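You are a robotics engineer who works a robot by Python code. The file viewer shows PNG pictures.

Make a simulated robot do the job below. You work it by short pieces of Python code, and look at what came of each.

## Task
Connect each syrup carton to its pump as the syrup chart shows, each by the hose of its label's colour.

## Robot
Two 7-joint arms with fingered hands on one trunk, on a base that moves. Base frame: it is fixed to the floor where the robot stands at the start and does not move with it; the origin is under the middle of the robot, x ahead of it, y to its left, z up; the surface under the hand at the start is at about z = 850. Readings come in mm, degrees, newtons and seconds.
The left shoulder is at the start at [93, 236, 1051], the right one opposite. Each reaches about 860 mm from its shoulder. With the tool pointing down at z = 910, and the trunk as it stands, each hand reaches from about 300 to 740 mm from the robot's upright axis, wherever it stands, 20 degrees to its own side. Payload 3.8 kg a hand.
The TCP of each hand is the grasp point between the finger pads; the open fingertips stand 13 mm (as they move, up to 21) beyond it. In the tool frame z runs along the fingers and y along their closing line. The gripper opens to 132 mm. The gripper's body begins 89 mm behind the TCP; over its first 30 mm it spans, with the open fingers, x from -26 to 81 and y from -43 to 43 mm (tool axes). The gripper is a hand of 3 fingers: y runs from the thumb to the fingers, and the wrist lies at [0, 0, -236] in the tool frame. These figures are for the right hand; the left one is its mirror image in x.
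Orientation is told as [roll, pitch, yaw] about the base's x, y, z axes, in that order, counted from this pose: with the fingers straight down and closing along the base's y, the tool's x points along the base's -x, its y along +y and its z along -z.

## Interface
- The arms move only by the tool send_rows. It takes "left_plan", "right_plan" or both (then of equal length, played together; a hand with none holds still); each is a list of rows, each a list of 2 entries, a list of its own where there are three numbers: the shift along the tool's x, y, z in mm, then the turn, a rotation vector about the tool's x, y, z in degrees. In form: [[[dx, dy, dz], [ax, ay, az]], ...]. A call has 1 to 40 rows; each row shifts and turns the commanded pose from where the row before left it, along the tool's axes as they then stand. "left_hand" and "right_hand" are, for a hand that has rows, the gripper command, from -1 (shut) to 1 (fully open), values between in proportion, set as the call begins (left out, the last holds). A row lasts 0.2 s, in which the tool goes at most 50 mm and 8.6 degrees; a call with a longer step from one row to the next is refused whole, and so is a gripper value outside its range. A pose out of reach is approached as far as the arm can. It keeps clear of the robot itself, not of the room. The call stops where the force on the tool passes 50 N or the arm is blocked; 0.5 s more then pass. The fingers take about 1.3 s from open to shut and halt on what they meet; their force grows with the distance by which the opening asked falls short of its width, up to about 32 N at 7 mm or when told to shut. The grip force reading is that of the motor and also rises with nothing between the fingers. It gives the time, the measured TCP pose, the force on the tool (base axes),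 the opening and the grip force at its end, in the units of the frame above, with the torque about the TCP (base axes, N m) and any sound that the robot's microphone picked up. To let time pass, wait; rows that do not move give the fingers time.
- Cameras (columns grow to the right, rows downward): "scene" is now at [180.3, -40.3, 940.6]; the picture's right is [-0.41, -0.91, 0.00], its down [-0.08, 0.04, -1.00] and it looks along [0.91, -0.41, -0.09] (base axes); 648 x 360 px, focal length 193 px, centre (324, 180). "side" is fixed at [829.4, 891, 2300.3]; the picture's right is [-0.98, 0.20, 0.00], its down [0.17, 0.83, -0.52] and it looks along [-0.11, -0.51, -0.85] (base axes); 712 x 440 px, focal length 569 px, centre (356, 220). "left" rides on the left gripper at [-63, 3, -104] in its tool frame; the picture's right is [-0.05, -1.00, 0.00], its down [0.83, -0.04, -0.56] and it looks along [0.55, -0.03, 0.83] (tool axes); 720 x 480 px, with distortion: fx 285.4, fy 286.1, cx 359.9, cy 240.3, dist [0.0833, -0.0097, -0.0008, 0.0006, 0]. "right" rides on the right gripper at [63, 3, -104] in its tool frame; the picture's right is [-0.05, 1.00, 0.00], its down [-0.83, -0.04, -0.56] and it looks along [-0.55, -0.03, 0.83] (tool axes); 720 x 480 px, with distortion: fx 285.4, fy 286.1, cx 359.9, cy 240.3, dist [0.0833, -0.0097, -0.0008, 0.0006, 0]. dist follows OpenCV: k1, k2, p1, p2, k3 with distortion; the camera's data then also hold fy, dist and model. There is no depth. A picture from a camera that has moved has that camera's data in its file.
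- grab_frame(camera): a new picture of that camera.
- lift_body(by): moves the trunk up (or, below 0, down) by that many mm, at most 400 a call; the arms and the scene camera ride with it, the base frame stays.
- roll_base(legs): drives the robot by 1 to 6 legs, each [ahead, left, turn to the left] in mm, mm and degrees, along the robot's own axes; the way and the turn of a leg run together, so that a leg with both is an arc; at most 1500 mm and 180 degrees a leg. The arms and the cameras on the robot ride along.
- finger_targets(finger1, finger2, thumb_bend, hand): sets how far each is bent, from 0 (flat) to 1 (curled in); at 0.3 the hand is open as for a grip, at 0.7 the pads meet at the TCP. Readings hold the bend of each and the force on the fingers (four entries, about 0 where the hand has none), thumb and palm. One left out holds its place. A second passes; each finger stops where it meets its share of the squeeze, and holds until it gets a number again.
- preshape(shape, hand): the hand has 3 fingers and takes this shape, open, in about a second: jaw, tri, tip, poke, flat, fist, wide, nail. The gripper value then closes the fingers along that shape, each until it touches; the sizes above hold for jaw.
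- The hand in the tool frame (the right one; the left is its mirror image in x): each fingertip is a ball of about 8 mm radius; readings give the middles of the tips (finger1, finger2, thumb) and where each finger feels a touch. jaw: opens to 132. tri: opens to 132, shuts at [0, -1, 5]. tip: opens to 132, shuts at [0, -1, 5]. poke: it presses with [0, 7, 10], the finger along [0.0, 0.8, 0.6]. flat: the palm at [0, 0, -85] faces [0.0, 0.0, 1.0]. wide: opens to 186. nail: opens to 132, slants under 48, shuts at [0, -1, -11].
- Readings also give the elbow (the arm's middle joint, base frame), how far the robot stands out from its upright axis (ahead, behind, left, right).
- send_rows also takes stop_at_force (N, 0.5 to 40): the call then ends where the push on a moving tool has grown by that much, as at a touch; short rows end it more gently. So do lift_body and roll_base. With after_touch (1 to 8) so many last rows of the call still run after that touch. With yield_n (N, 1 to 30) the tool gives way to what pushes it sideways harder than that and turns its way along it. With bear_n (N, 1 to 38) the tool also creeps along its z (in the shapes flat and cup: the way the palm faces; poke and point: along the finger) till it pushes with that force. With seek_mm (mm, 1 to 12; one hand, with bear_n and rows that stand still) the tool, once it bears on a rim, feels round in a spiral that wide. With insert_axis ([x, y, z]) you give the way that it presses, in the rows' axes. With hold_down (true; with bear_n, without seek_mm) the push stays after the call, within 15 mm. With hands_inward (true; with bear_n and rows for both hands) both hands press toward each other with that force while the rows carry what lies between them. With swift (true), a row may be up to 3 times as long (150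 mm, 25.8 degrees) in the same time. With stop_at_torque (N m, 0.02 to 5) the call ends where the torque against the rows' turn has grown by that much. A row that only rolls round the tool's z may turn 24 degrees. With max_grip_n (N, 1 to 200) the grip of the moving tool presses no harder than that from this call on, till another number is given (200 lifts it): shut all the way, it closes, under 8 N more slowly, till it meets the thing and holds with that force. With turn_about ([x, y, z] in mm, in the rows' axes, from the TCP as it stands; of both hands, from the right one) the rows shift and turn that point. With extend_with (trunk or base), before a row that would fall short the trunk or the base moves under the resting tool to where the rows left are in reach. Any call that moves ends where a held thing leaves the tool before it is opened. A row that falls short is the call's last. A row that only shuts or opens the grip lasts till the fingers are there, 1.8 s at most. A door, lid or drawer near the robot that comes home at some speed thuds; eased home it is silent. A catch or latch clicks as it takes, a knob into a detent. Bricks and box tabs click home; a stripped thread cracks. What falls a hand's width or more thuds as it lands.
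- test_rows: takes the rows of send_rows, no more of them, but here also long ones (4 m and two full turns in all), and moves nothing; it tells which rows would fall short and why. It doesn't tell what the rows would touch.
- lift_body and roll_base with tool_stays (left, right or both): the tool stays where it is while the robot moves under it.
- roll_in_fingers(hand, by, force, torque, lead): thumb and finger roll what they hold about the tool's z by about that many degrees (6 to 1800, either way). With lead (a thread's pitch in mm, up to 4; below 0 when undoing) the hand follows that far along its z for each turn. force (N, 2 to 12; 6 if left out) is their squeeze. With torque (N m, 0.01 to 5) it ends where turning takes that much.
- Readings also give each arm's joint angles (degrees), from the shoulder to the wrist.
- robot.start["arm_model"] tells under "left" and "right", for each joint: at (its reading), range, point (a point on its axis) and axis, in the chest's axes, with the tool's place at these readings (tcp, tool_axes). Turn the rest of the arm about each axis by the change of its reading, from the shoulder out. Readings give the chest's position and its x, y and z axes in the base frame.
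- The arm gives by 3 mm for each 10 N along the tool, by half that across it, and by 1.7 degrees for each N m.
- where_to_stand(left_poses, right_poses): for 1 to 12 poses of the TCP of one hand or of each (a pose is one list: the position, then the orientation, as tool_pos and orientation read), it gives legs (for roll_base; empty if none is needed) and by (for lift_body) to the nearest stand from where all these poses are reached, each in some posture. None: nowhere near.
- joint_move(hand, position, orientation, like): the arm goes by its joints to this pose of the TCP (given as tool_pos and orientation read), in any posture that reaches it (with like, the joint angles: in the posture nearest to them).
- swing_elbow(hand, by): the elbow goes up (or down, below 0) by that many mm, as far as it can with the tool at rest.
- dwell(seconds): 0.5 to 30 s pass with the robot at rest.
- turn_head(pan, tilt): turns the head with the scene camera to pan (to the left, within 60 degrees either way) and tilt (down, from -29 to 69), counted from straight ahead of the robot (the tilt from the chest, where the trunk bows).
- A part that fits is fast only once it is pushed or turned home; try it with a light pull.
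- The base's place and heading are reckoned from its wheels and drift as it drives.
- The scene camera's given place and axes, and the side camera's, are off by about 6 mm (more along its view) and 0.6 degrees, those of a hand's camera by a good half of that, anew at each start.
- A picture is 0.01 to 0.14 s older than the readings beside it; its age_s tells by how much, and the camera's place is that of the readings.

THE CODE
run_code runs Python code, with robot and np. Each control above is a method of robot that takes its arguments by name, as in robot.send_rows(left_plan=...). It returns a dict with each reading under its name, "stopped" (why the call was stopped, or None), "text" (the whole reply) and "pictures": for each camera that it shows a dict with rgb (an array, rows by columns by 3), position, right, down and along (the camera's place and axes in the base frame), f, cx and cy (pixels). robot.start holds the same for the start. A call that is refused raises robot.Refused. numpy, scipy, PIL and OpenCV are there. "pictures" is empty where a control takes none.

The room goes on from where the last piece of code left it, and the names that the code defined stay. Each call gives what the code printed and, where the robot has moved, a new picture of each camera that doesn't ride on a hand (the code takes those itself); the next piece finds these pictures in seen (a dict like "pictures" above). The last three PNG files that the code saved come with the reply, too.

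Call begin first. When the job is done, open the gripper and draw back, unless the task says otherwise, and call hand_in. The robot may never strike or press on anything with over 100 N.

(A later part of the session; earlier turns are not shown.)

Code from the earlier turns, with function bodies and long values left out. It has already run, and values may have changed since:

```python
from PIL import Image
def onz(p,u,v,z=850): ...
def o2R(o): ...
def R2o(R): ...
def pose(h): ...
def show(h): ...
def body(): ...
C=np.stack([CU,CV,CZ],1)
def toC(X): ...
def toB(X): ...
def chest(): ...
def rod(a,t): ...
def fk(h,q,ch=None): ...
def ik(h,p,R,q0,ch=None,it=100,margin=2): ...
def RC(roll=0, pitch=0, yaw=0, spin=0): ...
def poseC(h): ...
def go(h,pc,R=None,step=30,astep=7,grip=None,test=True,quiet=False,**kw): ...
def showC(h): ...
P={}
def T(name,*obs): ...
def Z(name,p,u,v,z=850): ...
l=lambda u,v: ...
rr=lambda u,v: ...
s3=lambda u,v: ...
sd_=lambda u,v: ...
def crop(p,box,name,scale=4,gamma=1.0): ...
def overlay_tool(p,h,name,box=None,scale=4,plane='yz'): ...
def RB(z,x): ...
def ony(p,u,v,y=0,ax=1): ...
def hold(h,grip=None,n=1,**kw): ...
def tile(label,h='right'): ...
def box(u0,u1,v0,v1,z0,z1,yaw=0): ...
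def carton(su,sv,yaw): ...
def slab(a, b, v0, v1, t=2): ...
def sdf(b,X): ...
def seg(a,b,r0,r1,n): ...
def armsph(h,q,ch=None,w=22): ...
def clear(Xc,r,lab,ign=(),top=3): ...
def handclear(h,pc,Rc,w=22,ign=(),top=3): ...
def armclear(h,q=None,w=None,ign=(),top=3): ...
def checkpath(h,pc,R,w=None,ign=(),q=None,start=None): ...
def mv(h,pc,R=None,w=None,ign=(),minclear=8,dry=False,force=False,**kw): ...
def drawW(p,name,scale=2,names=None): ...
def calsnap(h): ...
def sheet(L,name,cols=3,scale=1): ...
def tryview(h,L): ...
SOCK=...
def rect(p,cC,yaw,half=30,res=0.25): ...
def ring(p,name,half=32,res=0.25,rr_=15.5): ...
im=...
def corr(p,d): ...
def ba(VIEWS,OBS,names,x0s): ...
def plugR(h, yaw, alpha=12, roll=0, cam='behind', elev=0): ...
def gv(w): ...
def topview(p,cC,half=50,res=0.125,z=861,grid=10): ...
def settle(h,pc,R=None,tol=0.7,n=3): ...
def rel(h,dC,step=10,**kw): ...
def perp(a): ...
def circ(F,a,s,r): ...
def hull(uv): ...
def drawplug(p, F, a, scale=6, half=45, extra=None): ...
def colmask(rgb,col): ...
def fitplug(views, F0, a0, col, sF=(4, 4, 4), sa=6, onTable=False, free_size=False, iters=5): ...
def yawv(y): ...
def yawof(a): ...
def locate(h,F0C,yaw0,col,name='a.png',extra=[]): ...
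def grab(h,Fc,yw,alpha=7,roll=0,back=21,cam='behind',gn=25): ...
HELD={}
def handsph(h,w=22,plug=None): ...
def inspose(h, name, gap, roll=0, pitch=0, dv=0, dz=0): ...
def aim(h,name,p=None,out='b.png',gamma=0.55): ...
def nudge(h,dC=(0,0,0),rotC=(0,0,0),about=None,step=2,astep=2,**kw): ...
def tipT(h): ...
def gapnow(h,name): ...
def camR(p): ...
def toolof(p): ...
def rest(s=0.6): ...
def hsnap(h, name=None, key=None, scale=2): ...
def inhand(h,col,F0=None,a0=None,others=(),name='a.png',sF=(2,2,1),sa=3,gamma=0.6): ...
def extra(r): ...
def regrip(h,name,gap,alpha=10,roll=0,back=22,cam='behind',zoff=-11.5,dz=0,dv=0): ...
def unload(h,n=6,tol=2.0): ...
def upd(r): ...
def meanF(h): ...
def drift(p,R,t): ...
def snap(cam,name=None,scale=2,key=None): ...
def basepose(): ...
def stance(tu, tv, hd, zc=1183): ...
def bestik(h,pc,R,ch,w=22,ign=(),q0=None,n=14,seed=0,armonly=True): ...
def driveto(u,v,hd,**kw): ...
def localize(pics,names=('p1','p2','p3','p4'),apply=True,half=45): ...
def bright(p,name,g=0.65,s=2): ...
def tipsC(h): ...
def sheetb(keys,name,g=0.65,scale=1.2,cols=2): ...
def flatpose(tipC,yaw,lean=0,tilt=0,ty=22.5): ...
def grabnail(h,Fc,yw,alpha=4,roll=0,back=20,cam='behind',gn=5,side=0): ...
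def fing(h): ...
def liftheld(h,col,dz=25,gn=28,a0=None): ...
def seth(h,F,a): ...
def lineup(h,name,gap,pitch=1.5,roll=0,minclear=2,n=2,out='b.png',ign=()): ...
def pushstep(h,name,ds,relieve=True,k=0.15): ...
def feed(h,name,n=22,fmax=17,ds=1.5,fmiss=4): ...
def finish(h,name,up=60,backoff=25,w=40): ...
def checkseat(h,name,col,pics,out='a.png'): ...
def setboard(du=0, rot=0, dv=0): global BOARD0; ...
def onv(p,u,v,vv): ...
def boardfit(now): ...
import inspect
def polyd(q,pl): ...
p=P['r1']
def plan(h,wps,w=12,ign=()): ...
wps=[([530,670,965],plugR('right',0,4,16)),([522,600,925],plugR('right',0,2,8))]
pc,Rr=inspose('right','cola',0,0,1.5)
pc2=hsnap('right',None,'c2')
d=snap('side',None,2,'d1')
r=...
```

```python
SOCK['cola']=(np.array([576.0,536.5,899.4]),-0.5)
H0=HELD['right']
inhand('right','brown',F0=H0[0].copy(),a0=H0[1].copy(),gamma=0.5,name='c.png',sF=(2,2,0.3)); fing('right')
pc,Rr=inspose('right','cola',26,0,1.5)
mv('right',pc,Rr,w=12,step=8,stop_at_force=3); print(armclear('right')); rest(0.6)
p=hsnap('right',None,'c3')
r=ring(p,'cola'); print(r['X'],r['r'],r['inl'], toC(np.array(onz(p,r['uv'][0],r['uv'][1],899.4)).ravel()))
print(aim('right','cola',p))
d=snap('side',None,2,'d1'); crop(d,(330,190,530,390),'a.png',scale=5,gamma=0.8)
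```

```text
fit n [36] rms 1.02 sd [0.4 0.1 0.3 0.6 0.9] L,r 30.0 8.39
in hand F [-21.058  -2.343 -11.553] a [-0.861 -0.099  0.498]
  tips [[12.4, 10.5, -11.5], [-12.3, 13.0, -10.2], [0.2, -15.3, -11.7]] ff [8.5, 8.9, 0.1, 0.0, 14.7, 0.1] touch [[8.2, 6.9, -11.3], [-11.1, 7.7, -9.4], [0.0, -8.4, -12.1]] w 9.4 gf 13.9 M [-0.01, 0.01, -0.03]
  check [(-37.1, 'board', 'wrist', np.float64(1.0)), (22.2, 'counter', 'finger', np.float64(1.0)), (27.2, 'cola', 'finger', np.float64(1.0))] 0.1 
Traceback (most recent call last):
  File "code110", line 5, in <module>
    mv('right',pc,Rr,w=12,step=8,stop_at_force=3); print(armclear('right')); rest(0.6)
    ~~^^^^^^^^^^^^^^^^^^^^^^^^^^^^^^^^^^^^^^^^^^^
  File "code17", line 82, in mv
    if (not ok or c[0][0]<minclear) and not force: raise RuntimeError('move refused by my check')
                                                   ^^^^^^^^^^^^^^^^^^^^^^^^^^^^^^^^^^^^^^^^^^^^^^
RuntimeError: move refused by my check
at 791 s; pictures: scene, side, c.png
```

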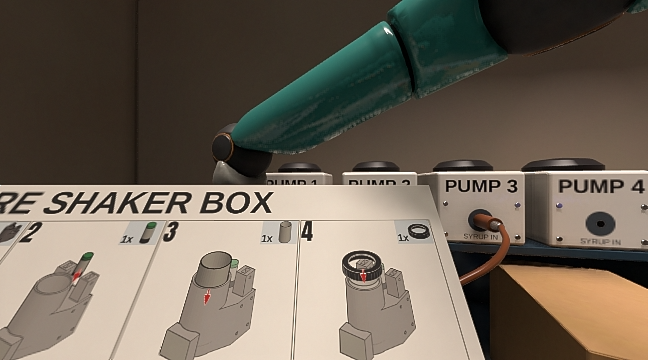

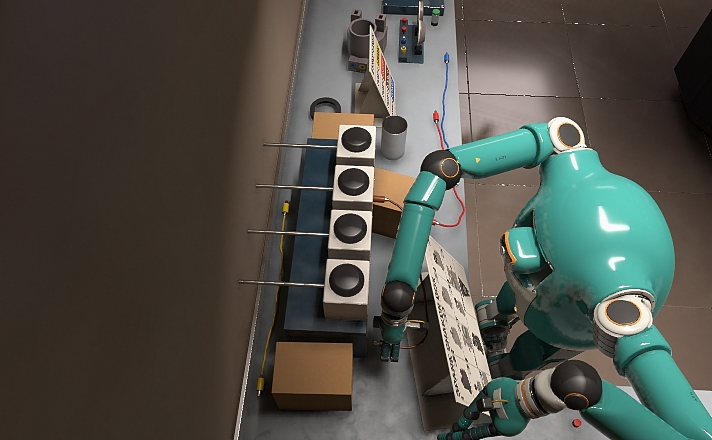

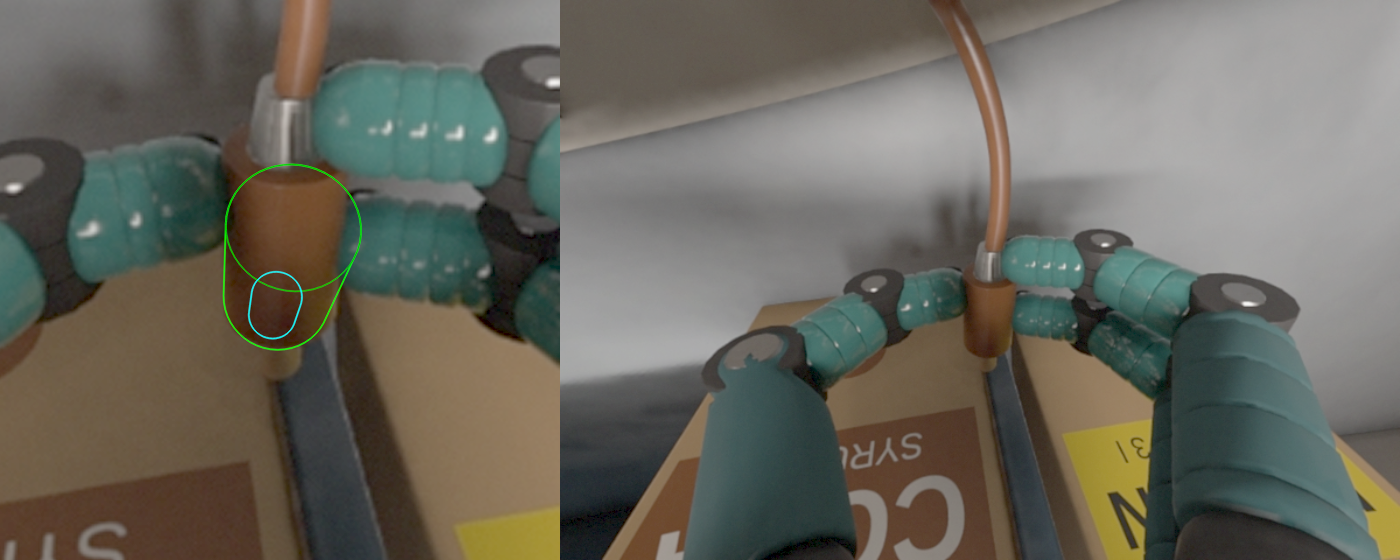

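```python
def ovl(h,p,F,a,name='a.png',g=0.6,scale=10,half=55):
    pT,RT=p['tool'] if 'tool' in p else pose(h)
    Fb=pT+RT@np.array(F,float); ab=RT@(np.array(a,float)/np.linalg.norm(a))
    q=dict(p); q['rgb']=(255*(p['rgb']/255.)**g).astype(np.uint8)
    im=drawplug(q,Fb,ab,scale=scale,half=half)
    return im
print([k for k in P['c2'].keys()])
seth('right',np.array([-23.5,-1.5,-11.7]),np.array([-0.997,-0.042,0.065]))
p=hsnap('right',None,'c2')
im=ovl('right',p,*HELD['right']); print(type(im)); im.save('a.png')
```

```text
['position', 'right', 'down', 'along', 'f', 'cx', 'cy', 'fy', 'dist', 'model', 'age_s', 'rgb', 'cam']
<class 'numpy.ndarray'>
Traceback (most recent call last):
  File "code111", line 10, in <module>
    im=ovl('right',p,*HELD['right']); print(type(im)); im.save('a.png')
                                                       ^^^^^^^
AttributeError: 'numpy.ndarray' object has no attribute 'save'. Did you mean: 'ravel'?
at 791 s; pictures: none, as the robot has not moved
```

```python
Image.fromarray(im).save('a.png'); print(im.shape)
```

```text
(560, 560, 3)
at 791 s; pictures: a.png
```

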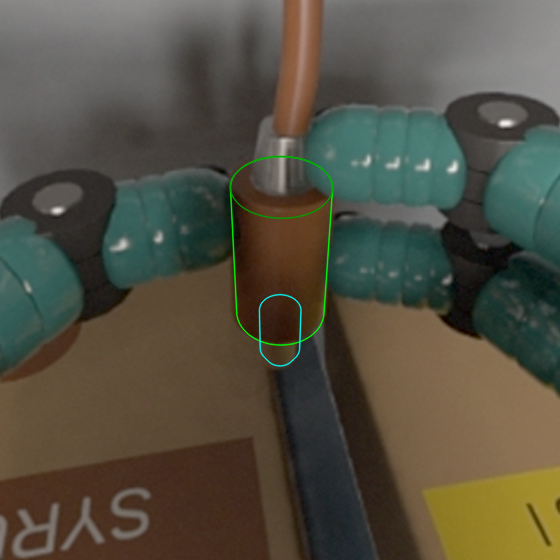

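```python
pc,Rr=inspose('right','cola',26,0,1.5)
mv('right',pc,Rr,w=12,step=8,stop_at_force=3); print(armclear('right')); rest(0.6)
p=hsnap('right',None,'c3')
r=ring(p,'cola'); print(r['X'],r['r'],r['inl'], toC(np.array(onz(p,r['uv'][0],r['uv'][1],899.4)).ravel()))
print(aim('right','cola',p))
d=snap('side',None,2,'d1'); crop(d,(330,190,530,390),'a.png',scale=5,gamma=0.8)
```

```text
check [(25.0, 'pump1', 'wrist', np.float64(0.25)), (26.1, 'board', 'fore', np.float64(1.0)), (28.1, 'shelftop', 'palm', np.float64(0.25))] 0.0 
right C [525.7 536.9 886.1] ori [-0.6 -5.1  2. ] F [ 0.2  0.1 -0.1] w 9.4 gf 13.8 q [ 110.9   14.4 -108.7   72.3  110.1  -60.    -9.9] elbC [ 432.8  284.6 1256.7]
[(27.6, 'board', 'fore'), (28.9, 'pump1', 'wrist'), (29.8, 'cola', 'finger')]
[576.  535.4 899.1] 15.233154038199482 0.8888888888888888 [575.5 535.4 899.4]
ring X [576.  535.4 899.1] r 15.20 inl 0.89; socket-tip: along 13.9 left -1.5 up -1.4; plug yaw err 0.1 pitch 1.4
(np.float64(13.921235735957659), np.float64(-1.4795372026263014), np.float64(-1.438925866551017))
at 795 s; pictures: scene, side, b.png, a.png
```

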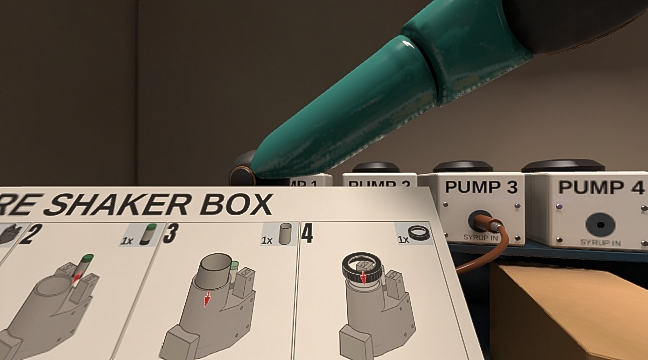

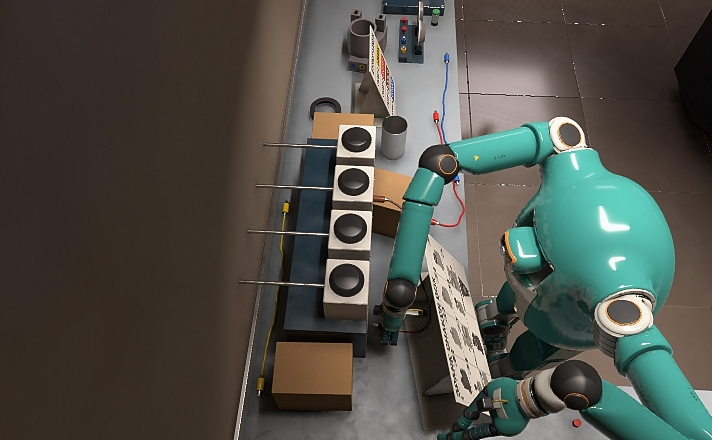

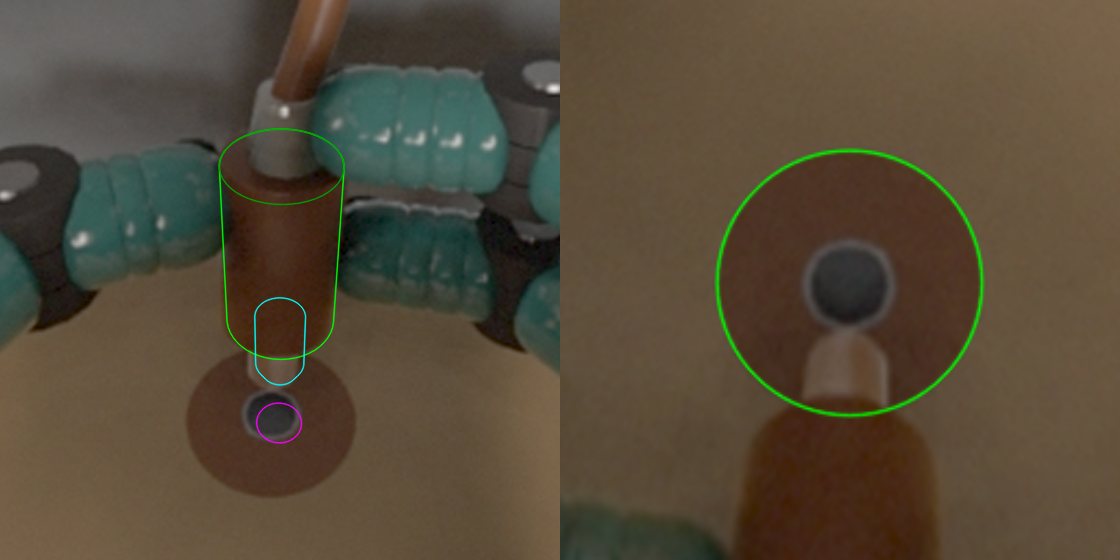

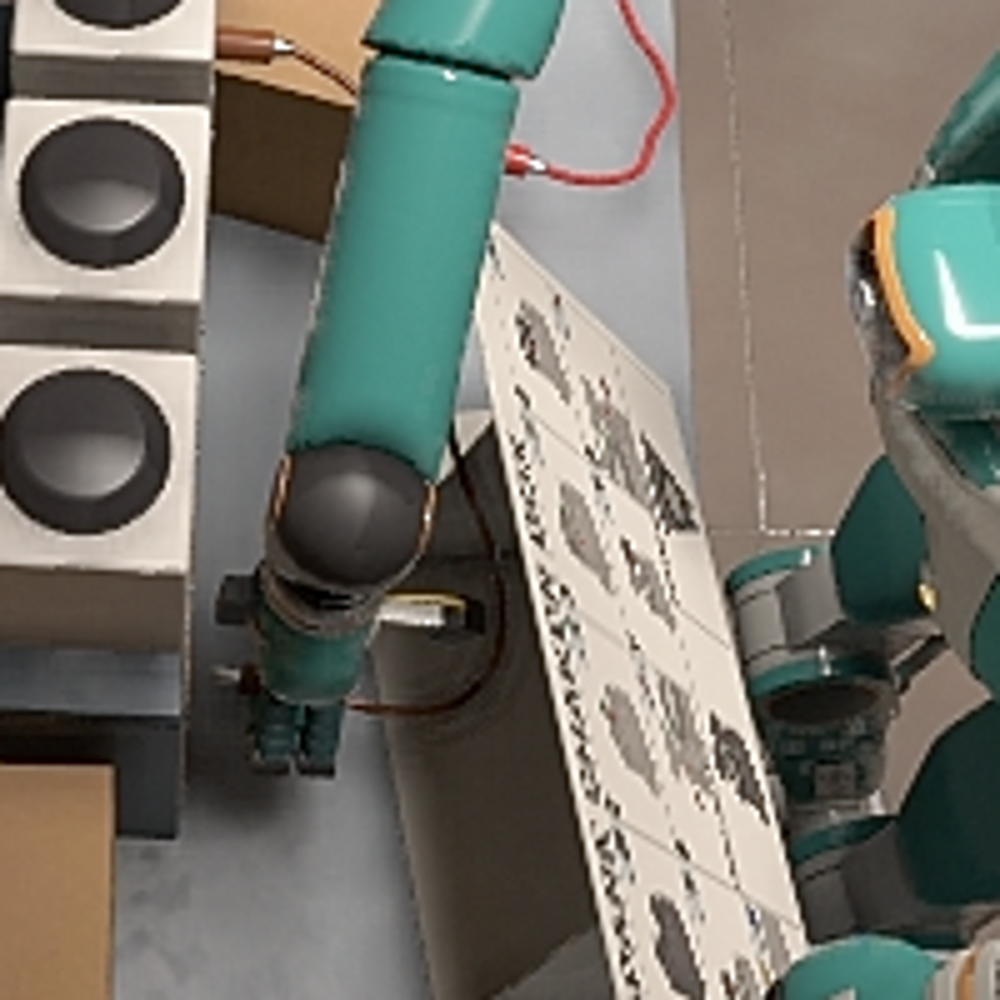

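```python
a=np.array([-0.995,-0.075,0.065]); seth('right',np.array([-23.8,-2.1,-11.7]),a/np.linalg.norm(a))
SOCK['cola']=(np.array([575.7,535.4,899.4]),-0.5)
lineup('right','cola',19,pitch=1.5)
print(armclear('right')); fing('right')
```

```text
ring X [575.7 535.  900.1] r 15.10 inl 0.90; socket-tip: along 5.2 left -0.5 up -0.2; plug yaw err 0.2 pitch 1.5
[(21.3, 'pump1', 'wrist'), (22.4, 'shelftop', 'palm'), (22.7, 'cola', 'palm')]
  tips [[12.4, 10.5, -11.5], [-12.3, 13.0, -10.2], [0.2, -15.3, -11.7]] ff [8.2, 8.9, 0.0, 0.1, 14.5, 0.1] touch [[8.6, 7.0, -11.1], [-11.1, 7.8, -10.7], [-0.9, -8.5, -11.9]] w 9.4 gf 14.0 M [-0.03, 0.03, -0.01]
at 797 s; pictures: scene, side, b.png
```

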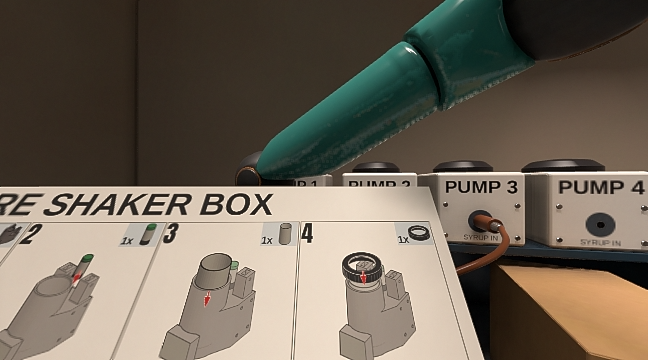

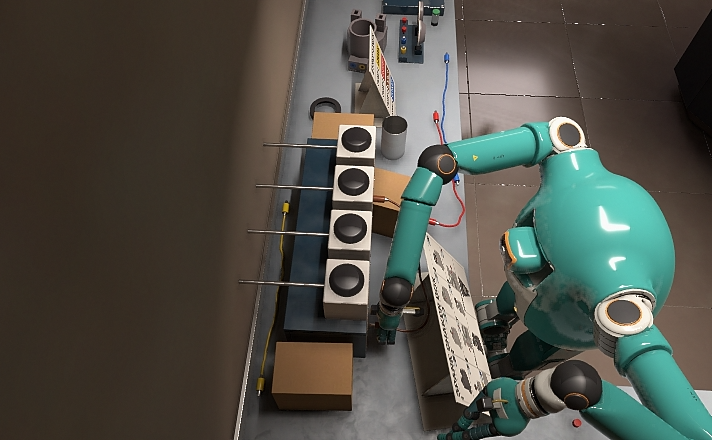

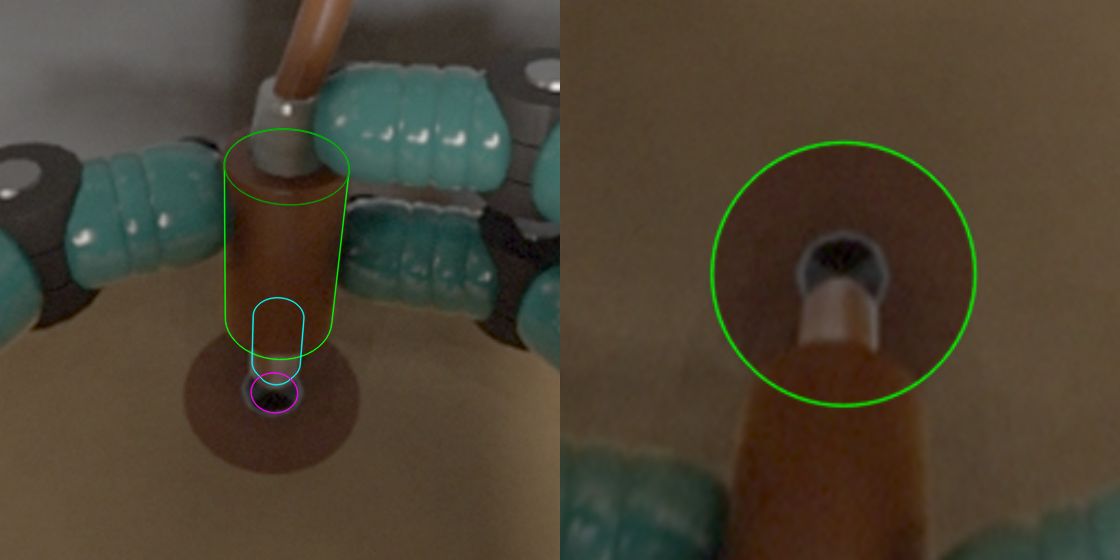

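```python
res=feed('right','cola',n=7,fmax=8); print(res)
hold('right',-1,2,max_grip_n=28); fing('right')
p=hsnap('right',None,'c4'); crop(p,(300,190,440,350),'a.png',scale=6,gamma=0.55)
```

```text
gap 17.5 l 0.3 u -0.3 | F 0.0 l 0.3 u -0.2 | w 9.4 M [-0.03, 0.0, -0.01]
  gap 14.3 l -0.3 u -0.4 | F 0.5 l 0.4 u -0.2 | w 9.4 M [0.01, -0.01, 0.0]
  gap 13.5 l 0.2 u -0.3 | F -0.1 l -0.2 u -0.5 | w 9.4 M [-0.03, 0.01, 0.01]
  gap 11.2 l -0.7 u -0.2 | F -0.3 l 1.1 u -0.4 | w 9.4 M [-0.05, -0.0, 0.04]
  gap 11.1 l -0.9 u -0.3 | F -1.2 l 0.0 u -0.1 | w 9.4 M [-0.02, -0.03, 0.01]
  gap 10.6 l -1.5 u -0.9 | F -3.4 l -0.1 u -0.5 | w 9.3 M [0.0, 0.02, 0.0]
  gap 9.7 l -1.5 u 0.9 | F -5.2 l -0.8 u -0.1 | w 9.3 M [-0.03, -0.07, -0.05]
None
  tips [[12.4, 10.5, -11.5], [-12.3, 13.0, -10.2], [0.2, -15.3, -11.7]] ff [12.5, 13.9, 0.0, 0.0, 25.9, 0.0] touch [[10.4, 6.8, -10.4], [-10.8, 7.9, -10.3], [-1.1, -8.7, -11.7]] w 8.7 gf 27.4 M [0.01, -0.07, -0.06]
at 805 s; pictures: scene, side, a.png
```

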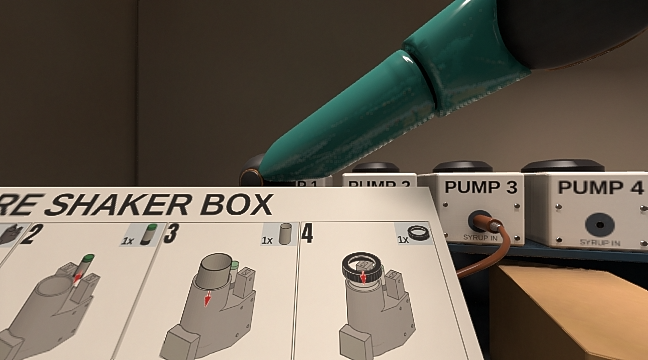

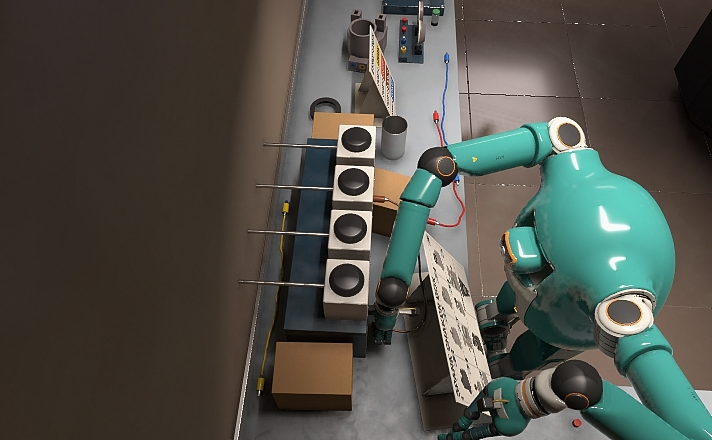

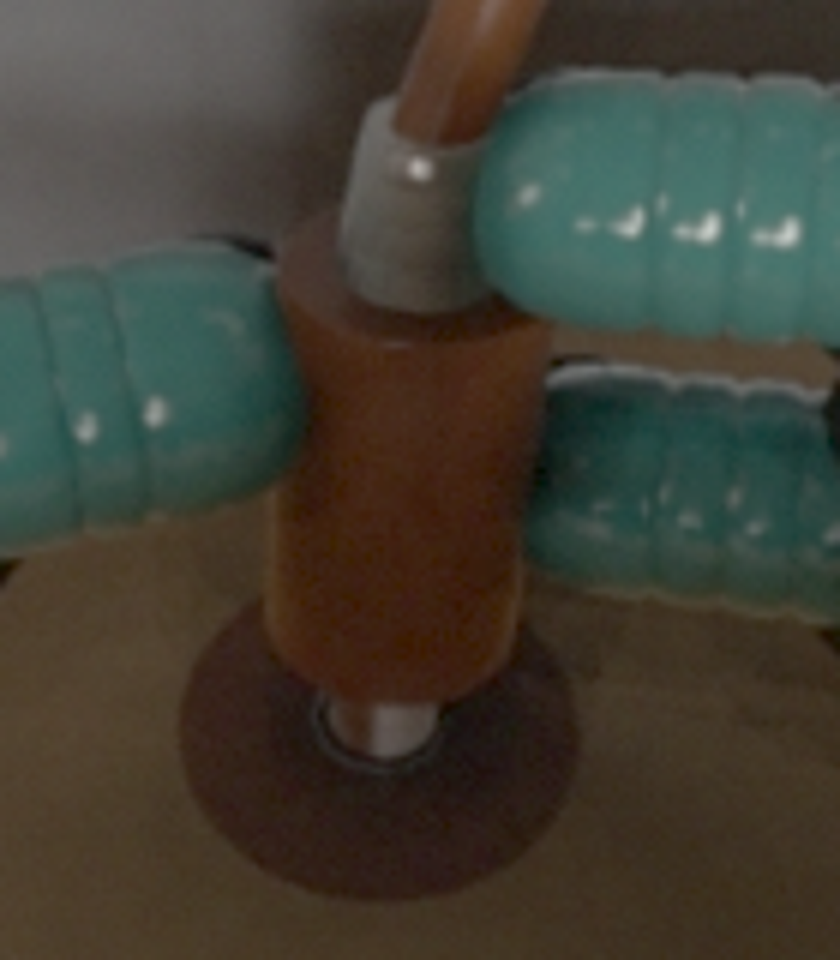

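```python
res=feed('right','cola',n=14,fmax=18); print(res); fing('right')
p=hsnap('right',None,'c4'); crop(p,(300,190,440,350),'a.png',scale=6,gamma=0.55)
```

```text
gap 9.2 l -1.4 u 1.2 | F -7.5 l -0.9 u 0.7 | w 8.8 M [-0.02, -0.1, -0.02]
  gap 6.6 l 0.0 u 0.0 | F -6.3 l -0.1 u -0.2 | w 8.8 M [0.03, -0.06, -0.06]
  gap 6.4 l -0.8 u -0.9 | F -7.3 l -0.6 u 0.3 | w 8.8 M [0.0, -0.09, -0.05]
  gap 6.2 l -0.6 u -1.4 | F -9.4 l 0.2 u -0.9 | w 8.8 M [-0.02, -0.03, -0.03]
  gap 6.0 l -0.8 u -1.1 | F -11.5 l -0.5 u -0.0 | w 8.8 M [0.0, -0.13, -0.04]
  gap 5.1 l 0.2 u -0.9 | F -14.3 l -0.9 u 0.1 | w 8.8 M [0.02, -0.14, -0.04]
  gap 4.8 l 0.1 u -0.5 | F -16.7 l -0.9 u 1.8 | w 9.4 M [0.02, -0.2, -0.07]
  gap 4.5 l 0.1 u -0.7 | F -17.6 l -1.4 u 0.3 | w 9.4 M [-0.0, -0.18, -0.04]
  gap 4.9 l -0.9 u 0.1 | F -18.3 l -1.1 u 0.4 | w 9.4 M [0.03, -0.19, -0.09]
limit
limit
  tips [[11.6, 11.3, -12.0], [-12.3, 13.0, -10.2], [-0.2, -14.0, -12.9]] ff [18.7, 13.5, 0.1, 0.1, 27.9, 0.0] touch [[8.7, 6.6, -11.3], [-11.0, 7.3, -11.5], [-0.8, -9.0, -12.8]] w 9.4 gf 27.8 M [0.03, -0.19, -0.09]
at 814 s; pictures: scene, side, a.png
```

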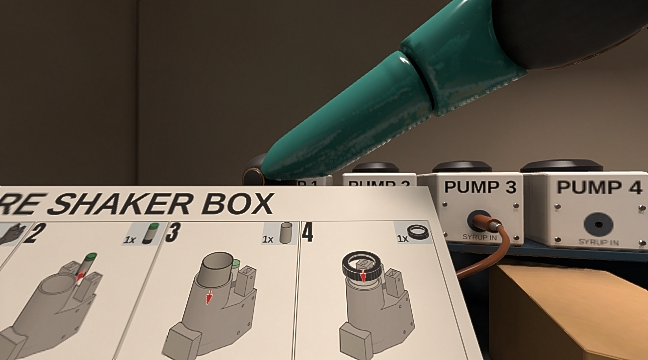

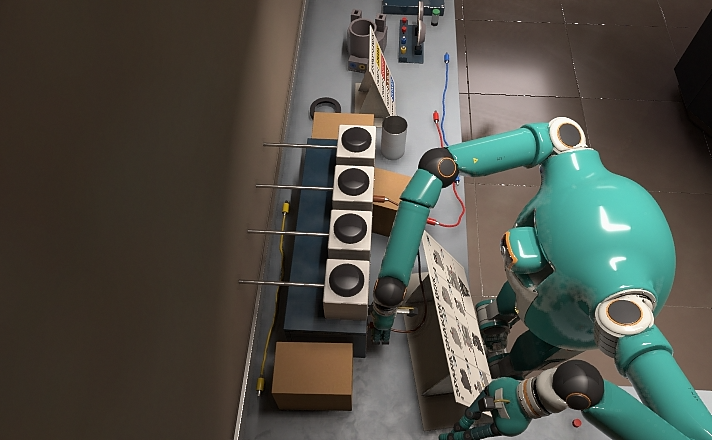

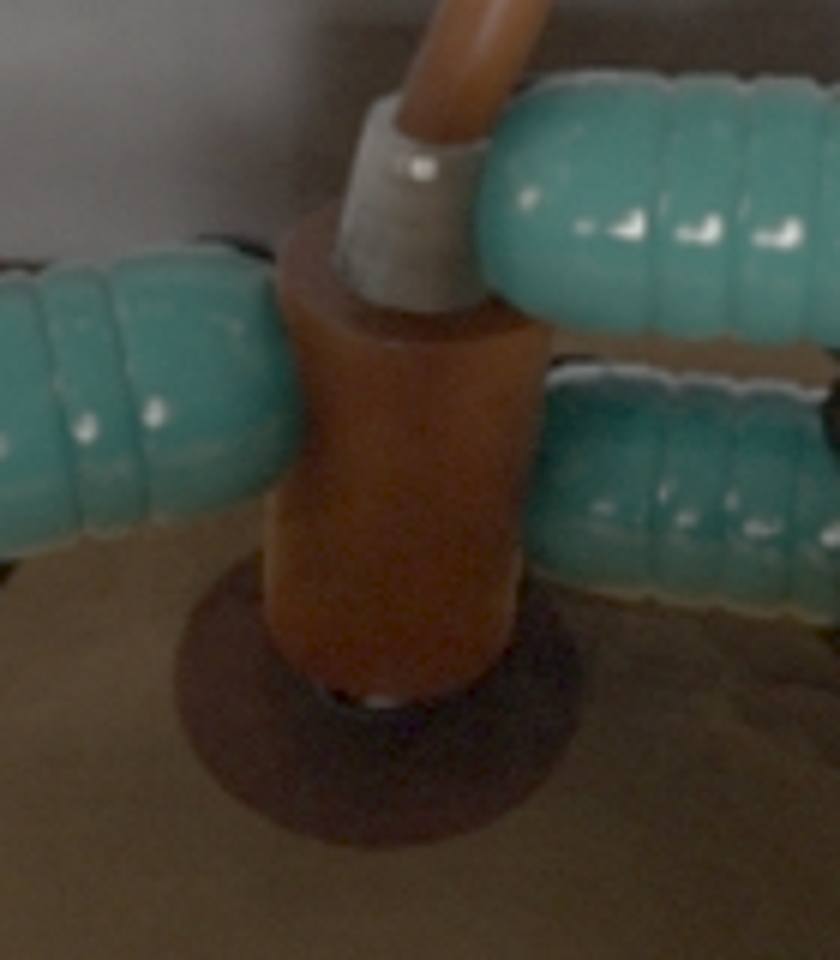

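```python
res=feed('right','cola',n=5,fmax=21,ds=1.2); print(res); fing('right')
p=hsnap('right',None,'c4'); crop(p,(300,190,440,350),'a.png',scale=6,gamma=0.55)
```

```text
gap 4.7 l -1.0 u 0.3 | F -19.7 l -1.5 u 0.6 | w 9.4 M [0.03, -0.2, -0.09]
  gap 4.4 l -0.9 u 0.3 | F -21.1 l -1.5 u 0.8 | w 9.4 M [0.01, -0.17, -0.06]
limit
limit
  tips [[11.6, 11.3, -12.0], [-12.3, 13.0, -10.2], [-0.2, -14.0, -12.9]] ff [20.5, 13.6, 0.0, 0.0, 28.0, 0.0] touch [[9.1, 7.0, -9.6], [-10.7, 7.7, -10.8], [-1.1, -9.2, -11.9]] w 9.4 gf 28.2 M [0.01, -0.17, -0.06]
at 815 s; pictures: scene, side, a.png
```

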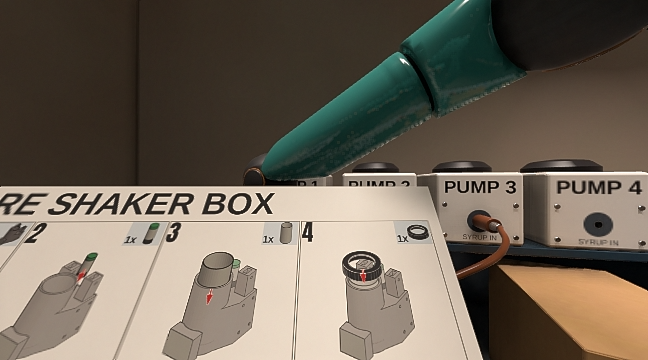

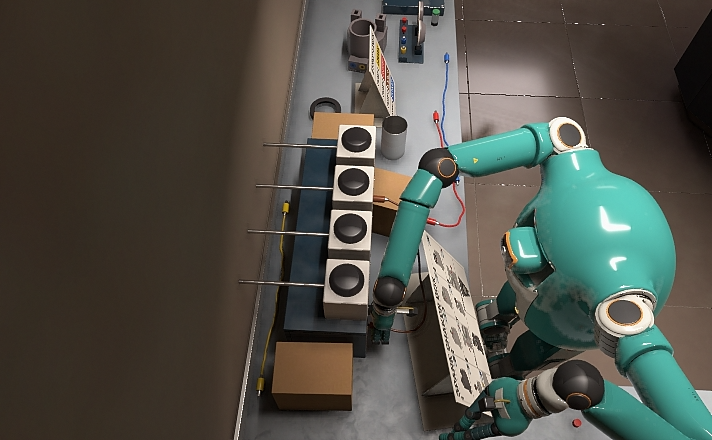

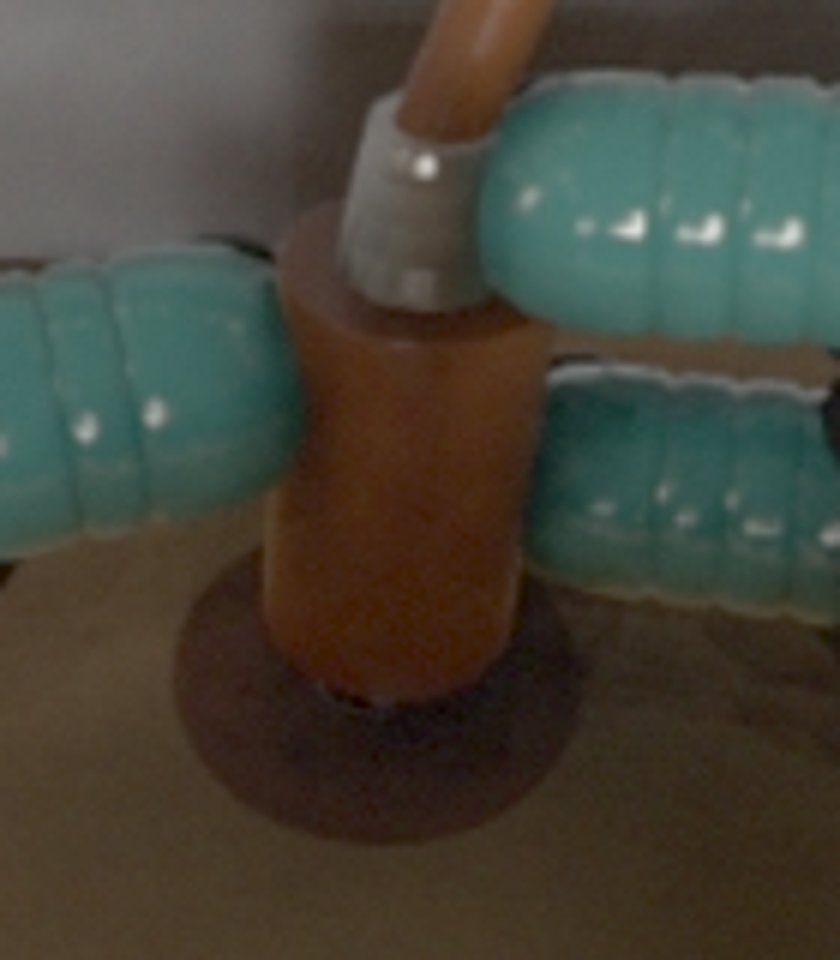

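```python
import dis,io
def src(f):
    b=io.StringIO(); dis.dis(f,file=b)
    out=[]
    for ln in b.getvalue().splitlines():
        if '(' in ln: out.append(ln[ln.index('(')+1:].rstrip(')'))
        elif 'BINARY' in ln or 'RETURN' in ln: out.append(ln.split()[-1])
    print(' '.join(out))
src(nudge); src(pushstep); src(unload)
Ms=[]
for i in range(3):
    r=robot.dwell(seconds=0.5); upd(r); Ms.append([k for k in r.keys()])
print(Ms[0]); print(r['text'][:1500])
```

```text
poseC + NULL h p, R np array + NULL|self dC float dC np array + NULL|self rotC float rv Rot from_rotvec + NULL|self rv True ('degrees', as_matrix + NULL|self R @ Rn p, dC + about to L1 R, Rn - about @ to L2 0 + pn go + NULL h, pn C Rn @ step, astep False ('step', 'astep', 'test' kw RETURN_VALUE
yawv + NULL SOCK name BINARY_SUBSCR 1 BINARY_SUBSCR d ST get + NULL|self 'mf_t' ST 'time_s' BINARY_SUBSCR bool(== to L1 toC + NULL ST h '_mean force' + BINARY_SUBSCR to L2 meanF + NULL h f, f d, f d @ * - lat lat np linalg norm + NULL|self lat 1.0 > * lat nudge + NULL h, d ds * relieve to L3 np clip + NULL|self lat, k * -1 1 to L4 0 + True ('quiet', r, r get + NULL|self 'heard' snd upd + NULL robot dwell + NULL|self 0.5 ('seconds', r, snd to L5 r get + NULL|self 'heard' snd ST 'time_s' BINARY_SUBSCR ST 'mf_t' toC + NULL ST h '_mean force' + BINARY_SUBSCR f poseC + NULL h t, R HELD h BINARY_SUBSCR F, a np array + NULL|self SOCK name BINARY_SUBSCR 0 BINARY_SUBSCR R, F @ t + - e np cross + NULL|self (0, 0, 1 d lft print + NULL '  gap ' e, d @ '.1f' ' l ' e, lft @ '.1f' ' u ' e 2 BINARY_SUBSCR '.1f' ' | F ' f, d @ '.1f' ' l ' f, lft @ '.1f' ' u ' f 2 BINARY_SUBSCR '.1f' ' | w ' ST h '_grip_width' + BINARY_SUBSCR ' M ' np round + NULL|self toC + NULL ST h '_moment' + BINARY_SUBSCR 2 tolist + NULL|self f, d @ e, d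 @ snd RETURN_VALUE
range + NULL n to L3 i meanF + NULL h f np linalg norm + NULL|self f tol bool(< to L2 to L4 nudge + NULL h np clip + NULL|self f 0.4 * -4 4 True ('quiet', to L1 print + NULL 'unloaded' f None
['stopped', 'text', 'time_s', 'left_tool_pos', 'left_orientation', 'left_wrist_force', 'left_mean force', 'left_moment', 'left_grip_width', 'left_finger_force', 'left_shape', 'left_bend', 'left_finger forces', 'left_fingertips', 'left_joint angles', 'left_elbow', 'right_tool_pos', 'right_orientation', 'right_wrist_force', 'right_mean force', 'right_moment', 'right_grip_width', 'right_finger_force', 'right_shape', 'right_bend', 'right_finger forces', 'right_fingertips', 'right_touch', 'right_joint angles', 'right_elbow', 'trunk travel left (down, up)', 'robot x, y, heading', 'stands out', 'chest position', 'chest axes', 'head pan, tilt', 'pictures']
time_s: 816.9
left_tool_pos: [627.2, 715.4, 1278.9]
left_orientation: [-0.2, -45.0, -4.4]
left_wrist_force: [0.6, 0.3, -0.3]
left_mean force: [0.03, -0.27, -0.19]
left_moment: [0.01, 0.02, -0.01]
left_grip_width: 0.2
left_finger_force: 0.0
left_shape: flat
left_bend: [0.57, 0.56, 0.16]
left_finger forces: [0.1, 0.0, 0.0, 0.0, 0.1, 0.0]
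left_fingertips: [[-11.8, 20.9, 16.4], [12.7, 20.5, 16.1], [-0.1, 22.1, 2.6]]
left_joint angles: [84.2, 113.8, -40.6, 117.2, -79.8, 75.6, -54.3]
left_elbow: [251.0, 890.3, 1317.4]
right_tool_pos: [669.2, 379.1, 886.4]
right_orientation: [-0.3, -4.7, -10.4]
right_wrist_force: [-21.0, 5.9, 0.5]
right_mean force: [-20.92, 4.89, 1.11]
right_moment: [-0.02, -0.2, -0.03]
right_grip_width: 9.4
right_finger_force: 28.2
right_shape: nail
right_bend: [0.73, 0.72, 0.56]
right_finger forces: [20.4, 13.7, 0.0, 0.0, 28.0, 0.1]
right_fingertips: [[11.6, 11.3, -12.0], [-12.3, 13.0, -10.2], [-0.2, -14.0, -12.9]]
right_touch: [[8.9, 6.3, -10.4], [-10.5, 7.7, -10.9], [-0.2, -9.4, -12.1]]
right_joint angles: [109.2, 13.7, -108.3, 65.9, 111.9, -61.6, -18.0]
right_elbow: [489.7, 164.3, 1247.3]
trunk travel left (down, up): [-482.0, 0.0]
robot x, y, heading: [172.9, 356.8, -5.9]
stands out: [526.0, 280.0, 615.0, 310.0]
chest position: [152.1, 358.3, 1184.2]
chest axes: [[0.9881, -0.099, -0.1177], [0.0997, 0.995, -0.0002], [0.1171, -0.0115, 0.993]]
head pan, tilt: [0.1, -0.1]
at 817 s; pictures: scene, side
```

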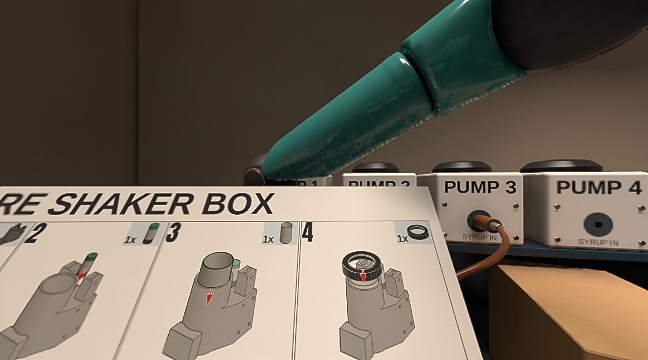

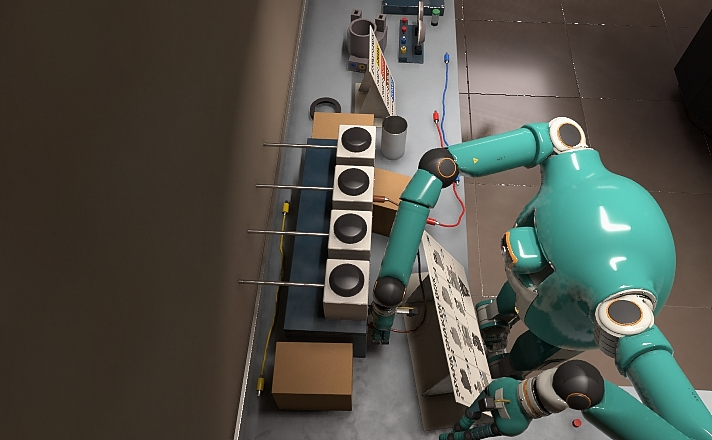

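```python
def twist(h,name,seq=(4,-8,4),ax=None):
    d=yawv(SOCK[name][1]) if ax is None else np.array(ax,float)
    for a in seq:
        r=nudge(h,(0,0,0),np.array(d)*a,about=HELD[h][0],astep=1.5,quiet=True)
        snd=r.get('heard')
        f,g,s2=pushstep(h,name,0.0)
        print('twist',a,snd,s2)
        if 'snap' in str(snd) or 'snap' in str(s2): return 'snap'
print(twist('right','cola'))
p=hsnap('right',None,'c4'); crop(p,(300,190,440,350),'a.png',scale=6,gamma=0.55)
```

```text
gap 3.8 l -0.9 u -0.1 | F -21.8 l -1.0 u 0.5 | w 9.3 M [-0.03, -0.16, -0.05]
twist 4 None None
  gap 2.1 l -0.9 u 0.2 | F -20.8 l -1.5 u 2.3 | w 9.5 M [0.04, -0.2, -0.06]
twist -8 None None
  gap 1.9 l -0.4 u -0.1 | F -19.7 l 1.5 u 0.2 | w 9.5 M [-0.06, -0.18, 0.0]
twist 4 None None
None
at 824 s; pictures: scene, side, a.png
```

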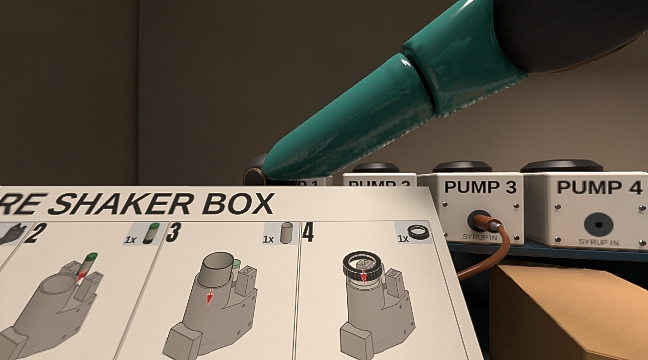

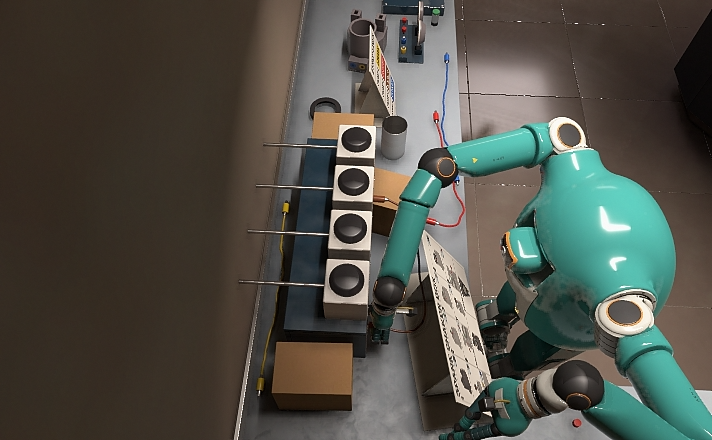

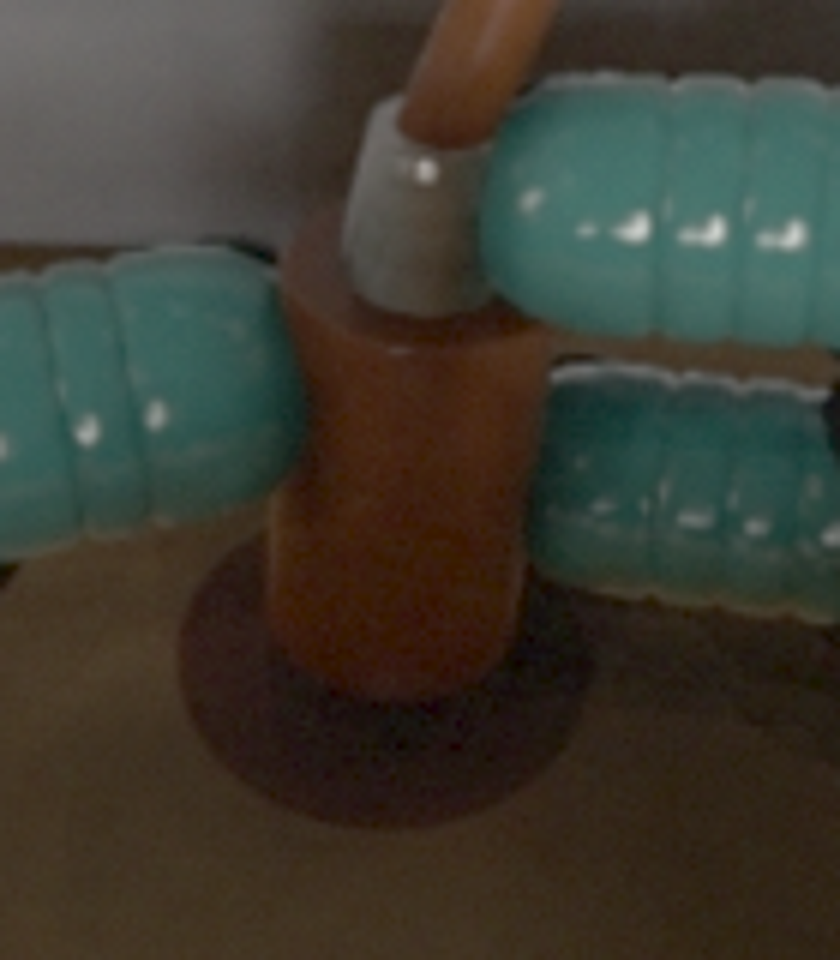

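```python
res=feed('right','cola',n=2,fmax=21.5,ds=1.2); print(res)
if res!='snap': res=twist('right','cola',seq=(3,-6,3))
print(res,armclear('right'))
p=hsnap('right',None,'c4'); crop(p,(300,190,440,350),'a.png',scale=6,gamma=0.55)
r=ring(p,'cola'); print(r['X'],r['r'],r['inl'])
```

```text
gap 3.2 l -0.8 u -1.0 | F -21.8 l -1.1 u 0.7 | w 9.5 M [0.01, -0.16, 0.0]
limit
limit
  gap 1.0 l -0.2 u -1.5 | F -18.5 l 0.3 u 1.9 | w 9.6 M [-0.03, -0.18, -0.01]
twist 3 None None
HEARD: snap
  gap 0.3 l -0.2 u -1.8 | F -15.6 l 0.5 u -0.4 | w 9.5 M [0.02, -0.14, 0.06]
twist -6 snap None
snap [(2.1, 'pump1', 'wrist'), (3.4, 'shelftop', 'palm'), (3.8, 'cola', 'palm')]
[575.7 535.2 900.6] 15.119131036933931 0.7222222222222222
at 830 s; pictures: scene, side, a.png
```

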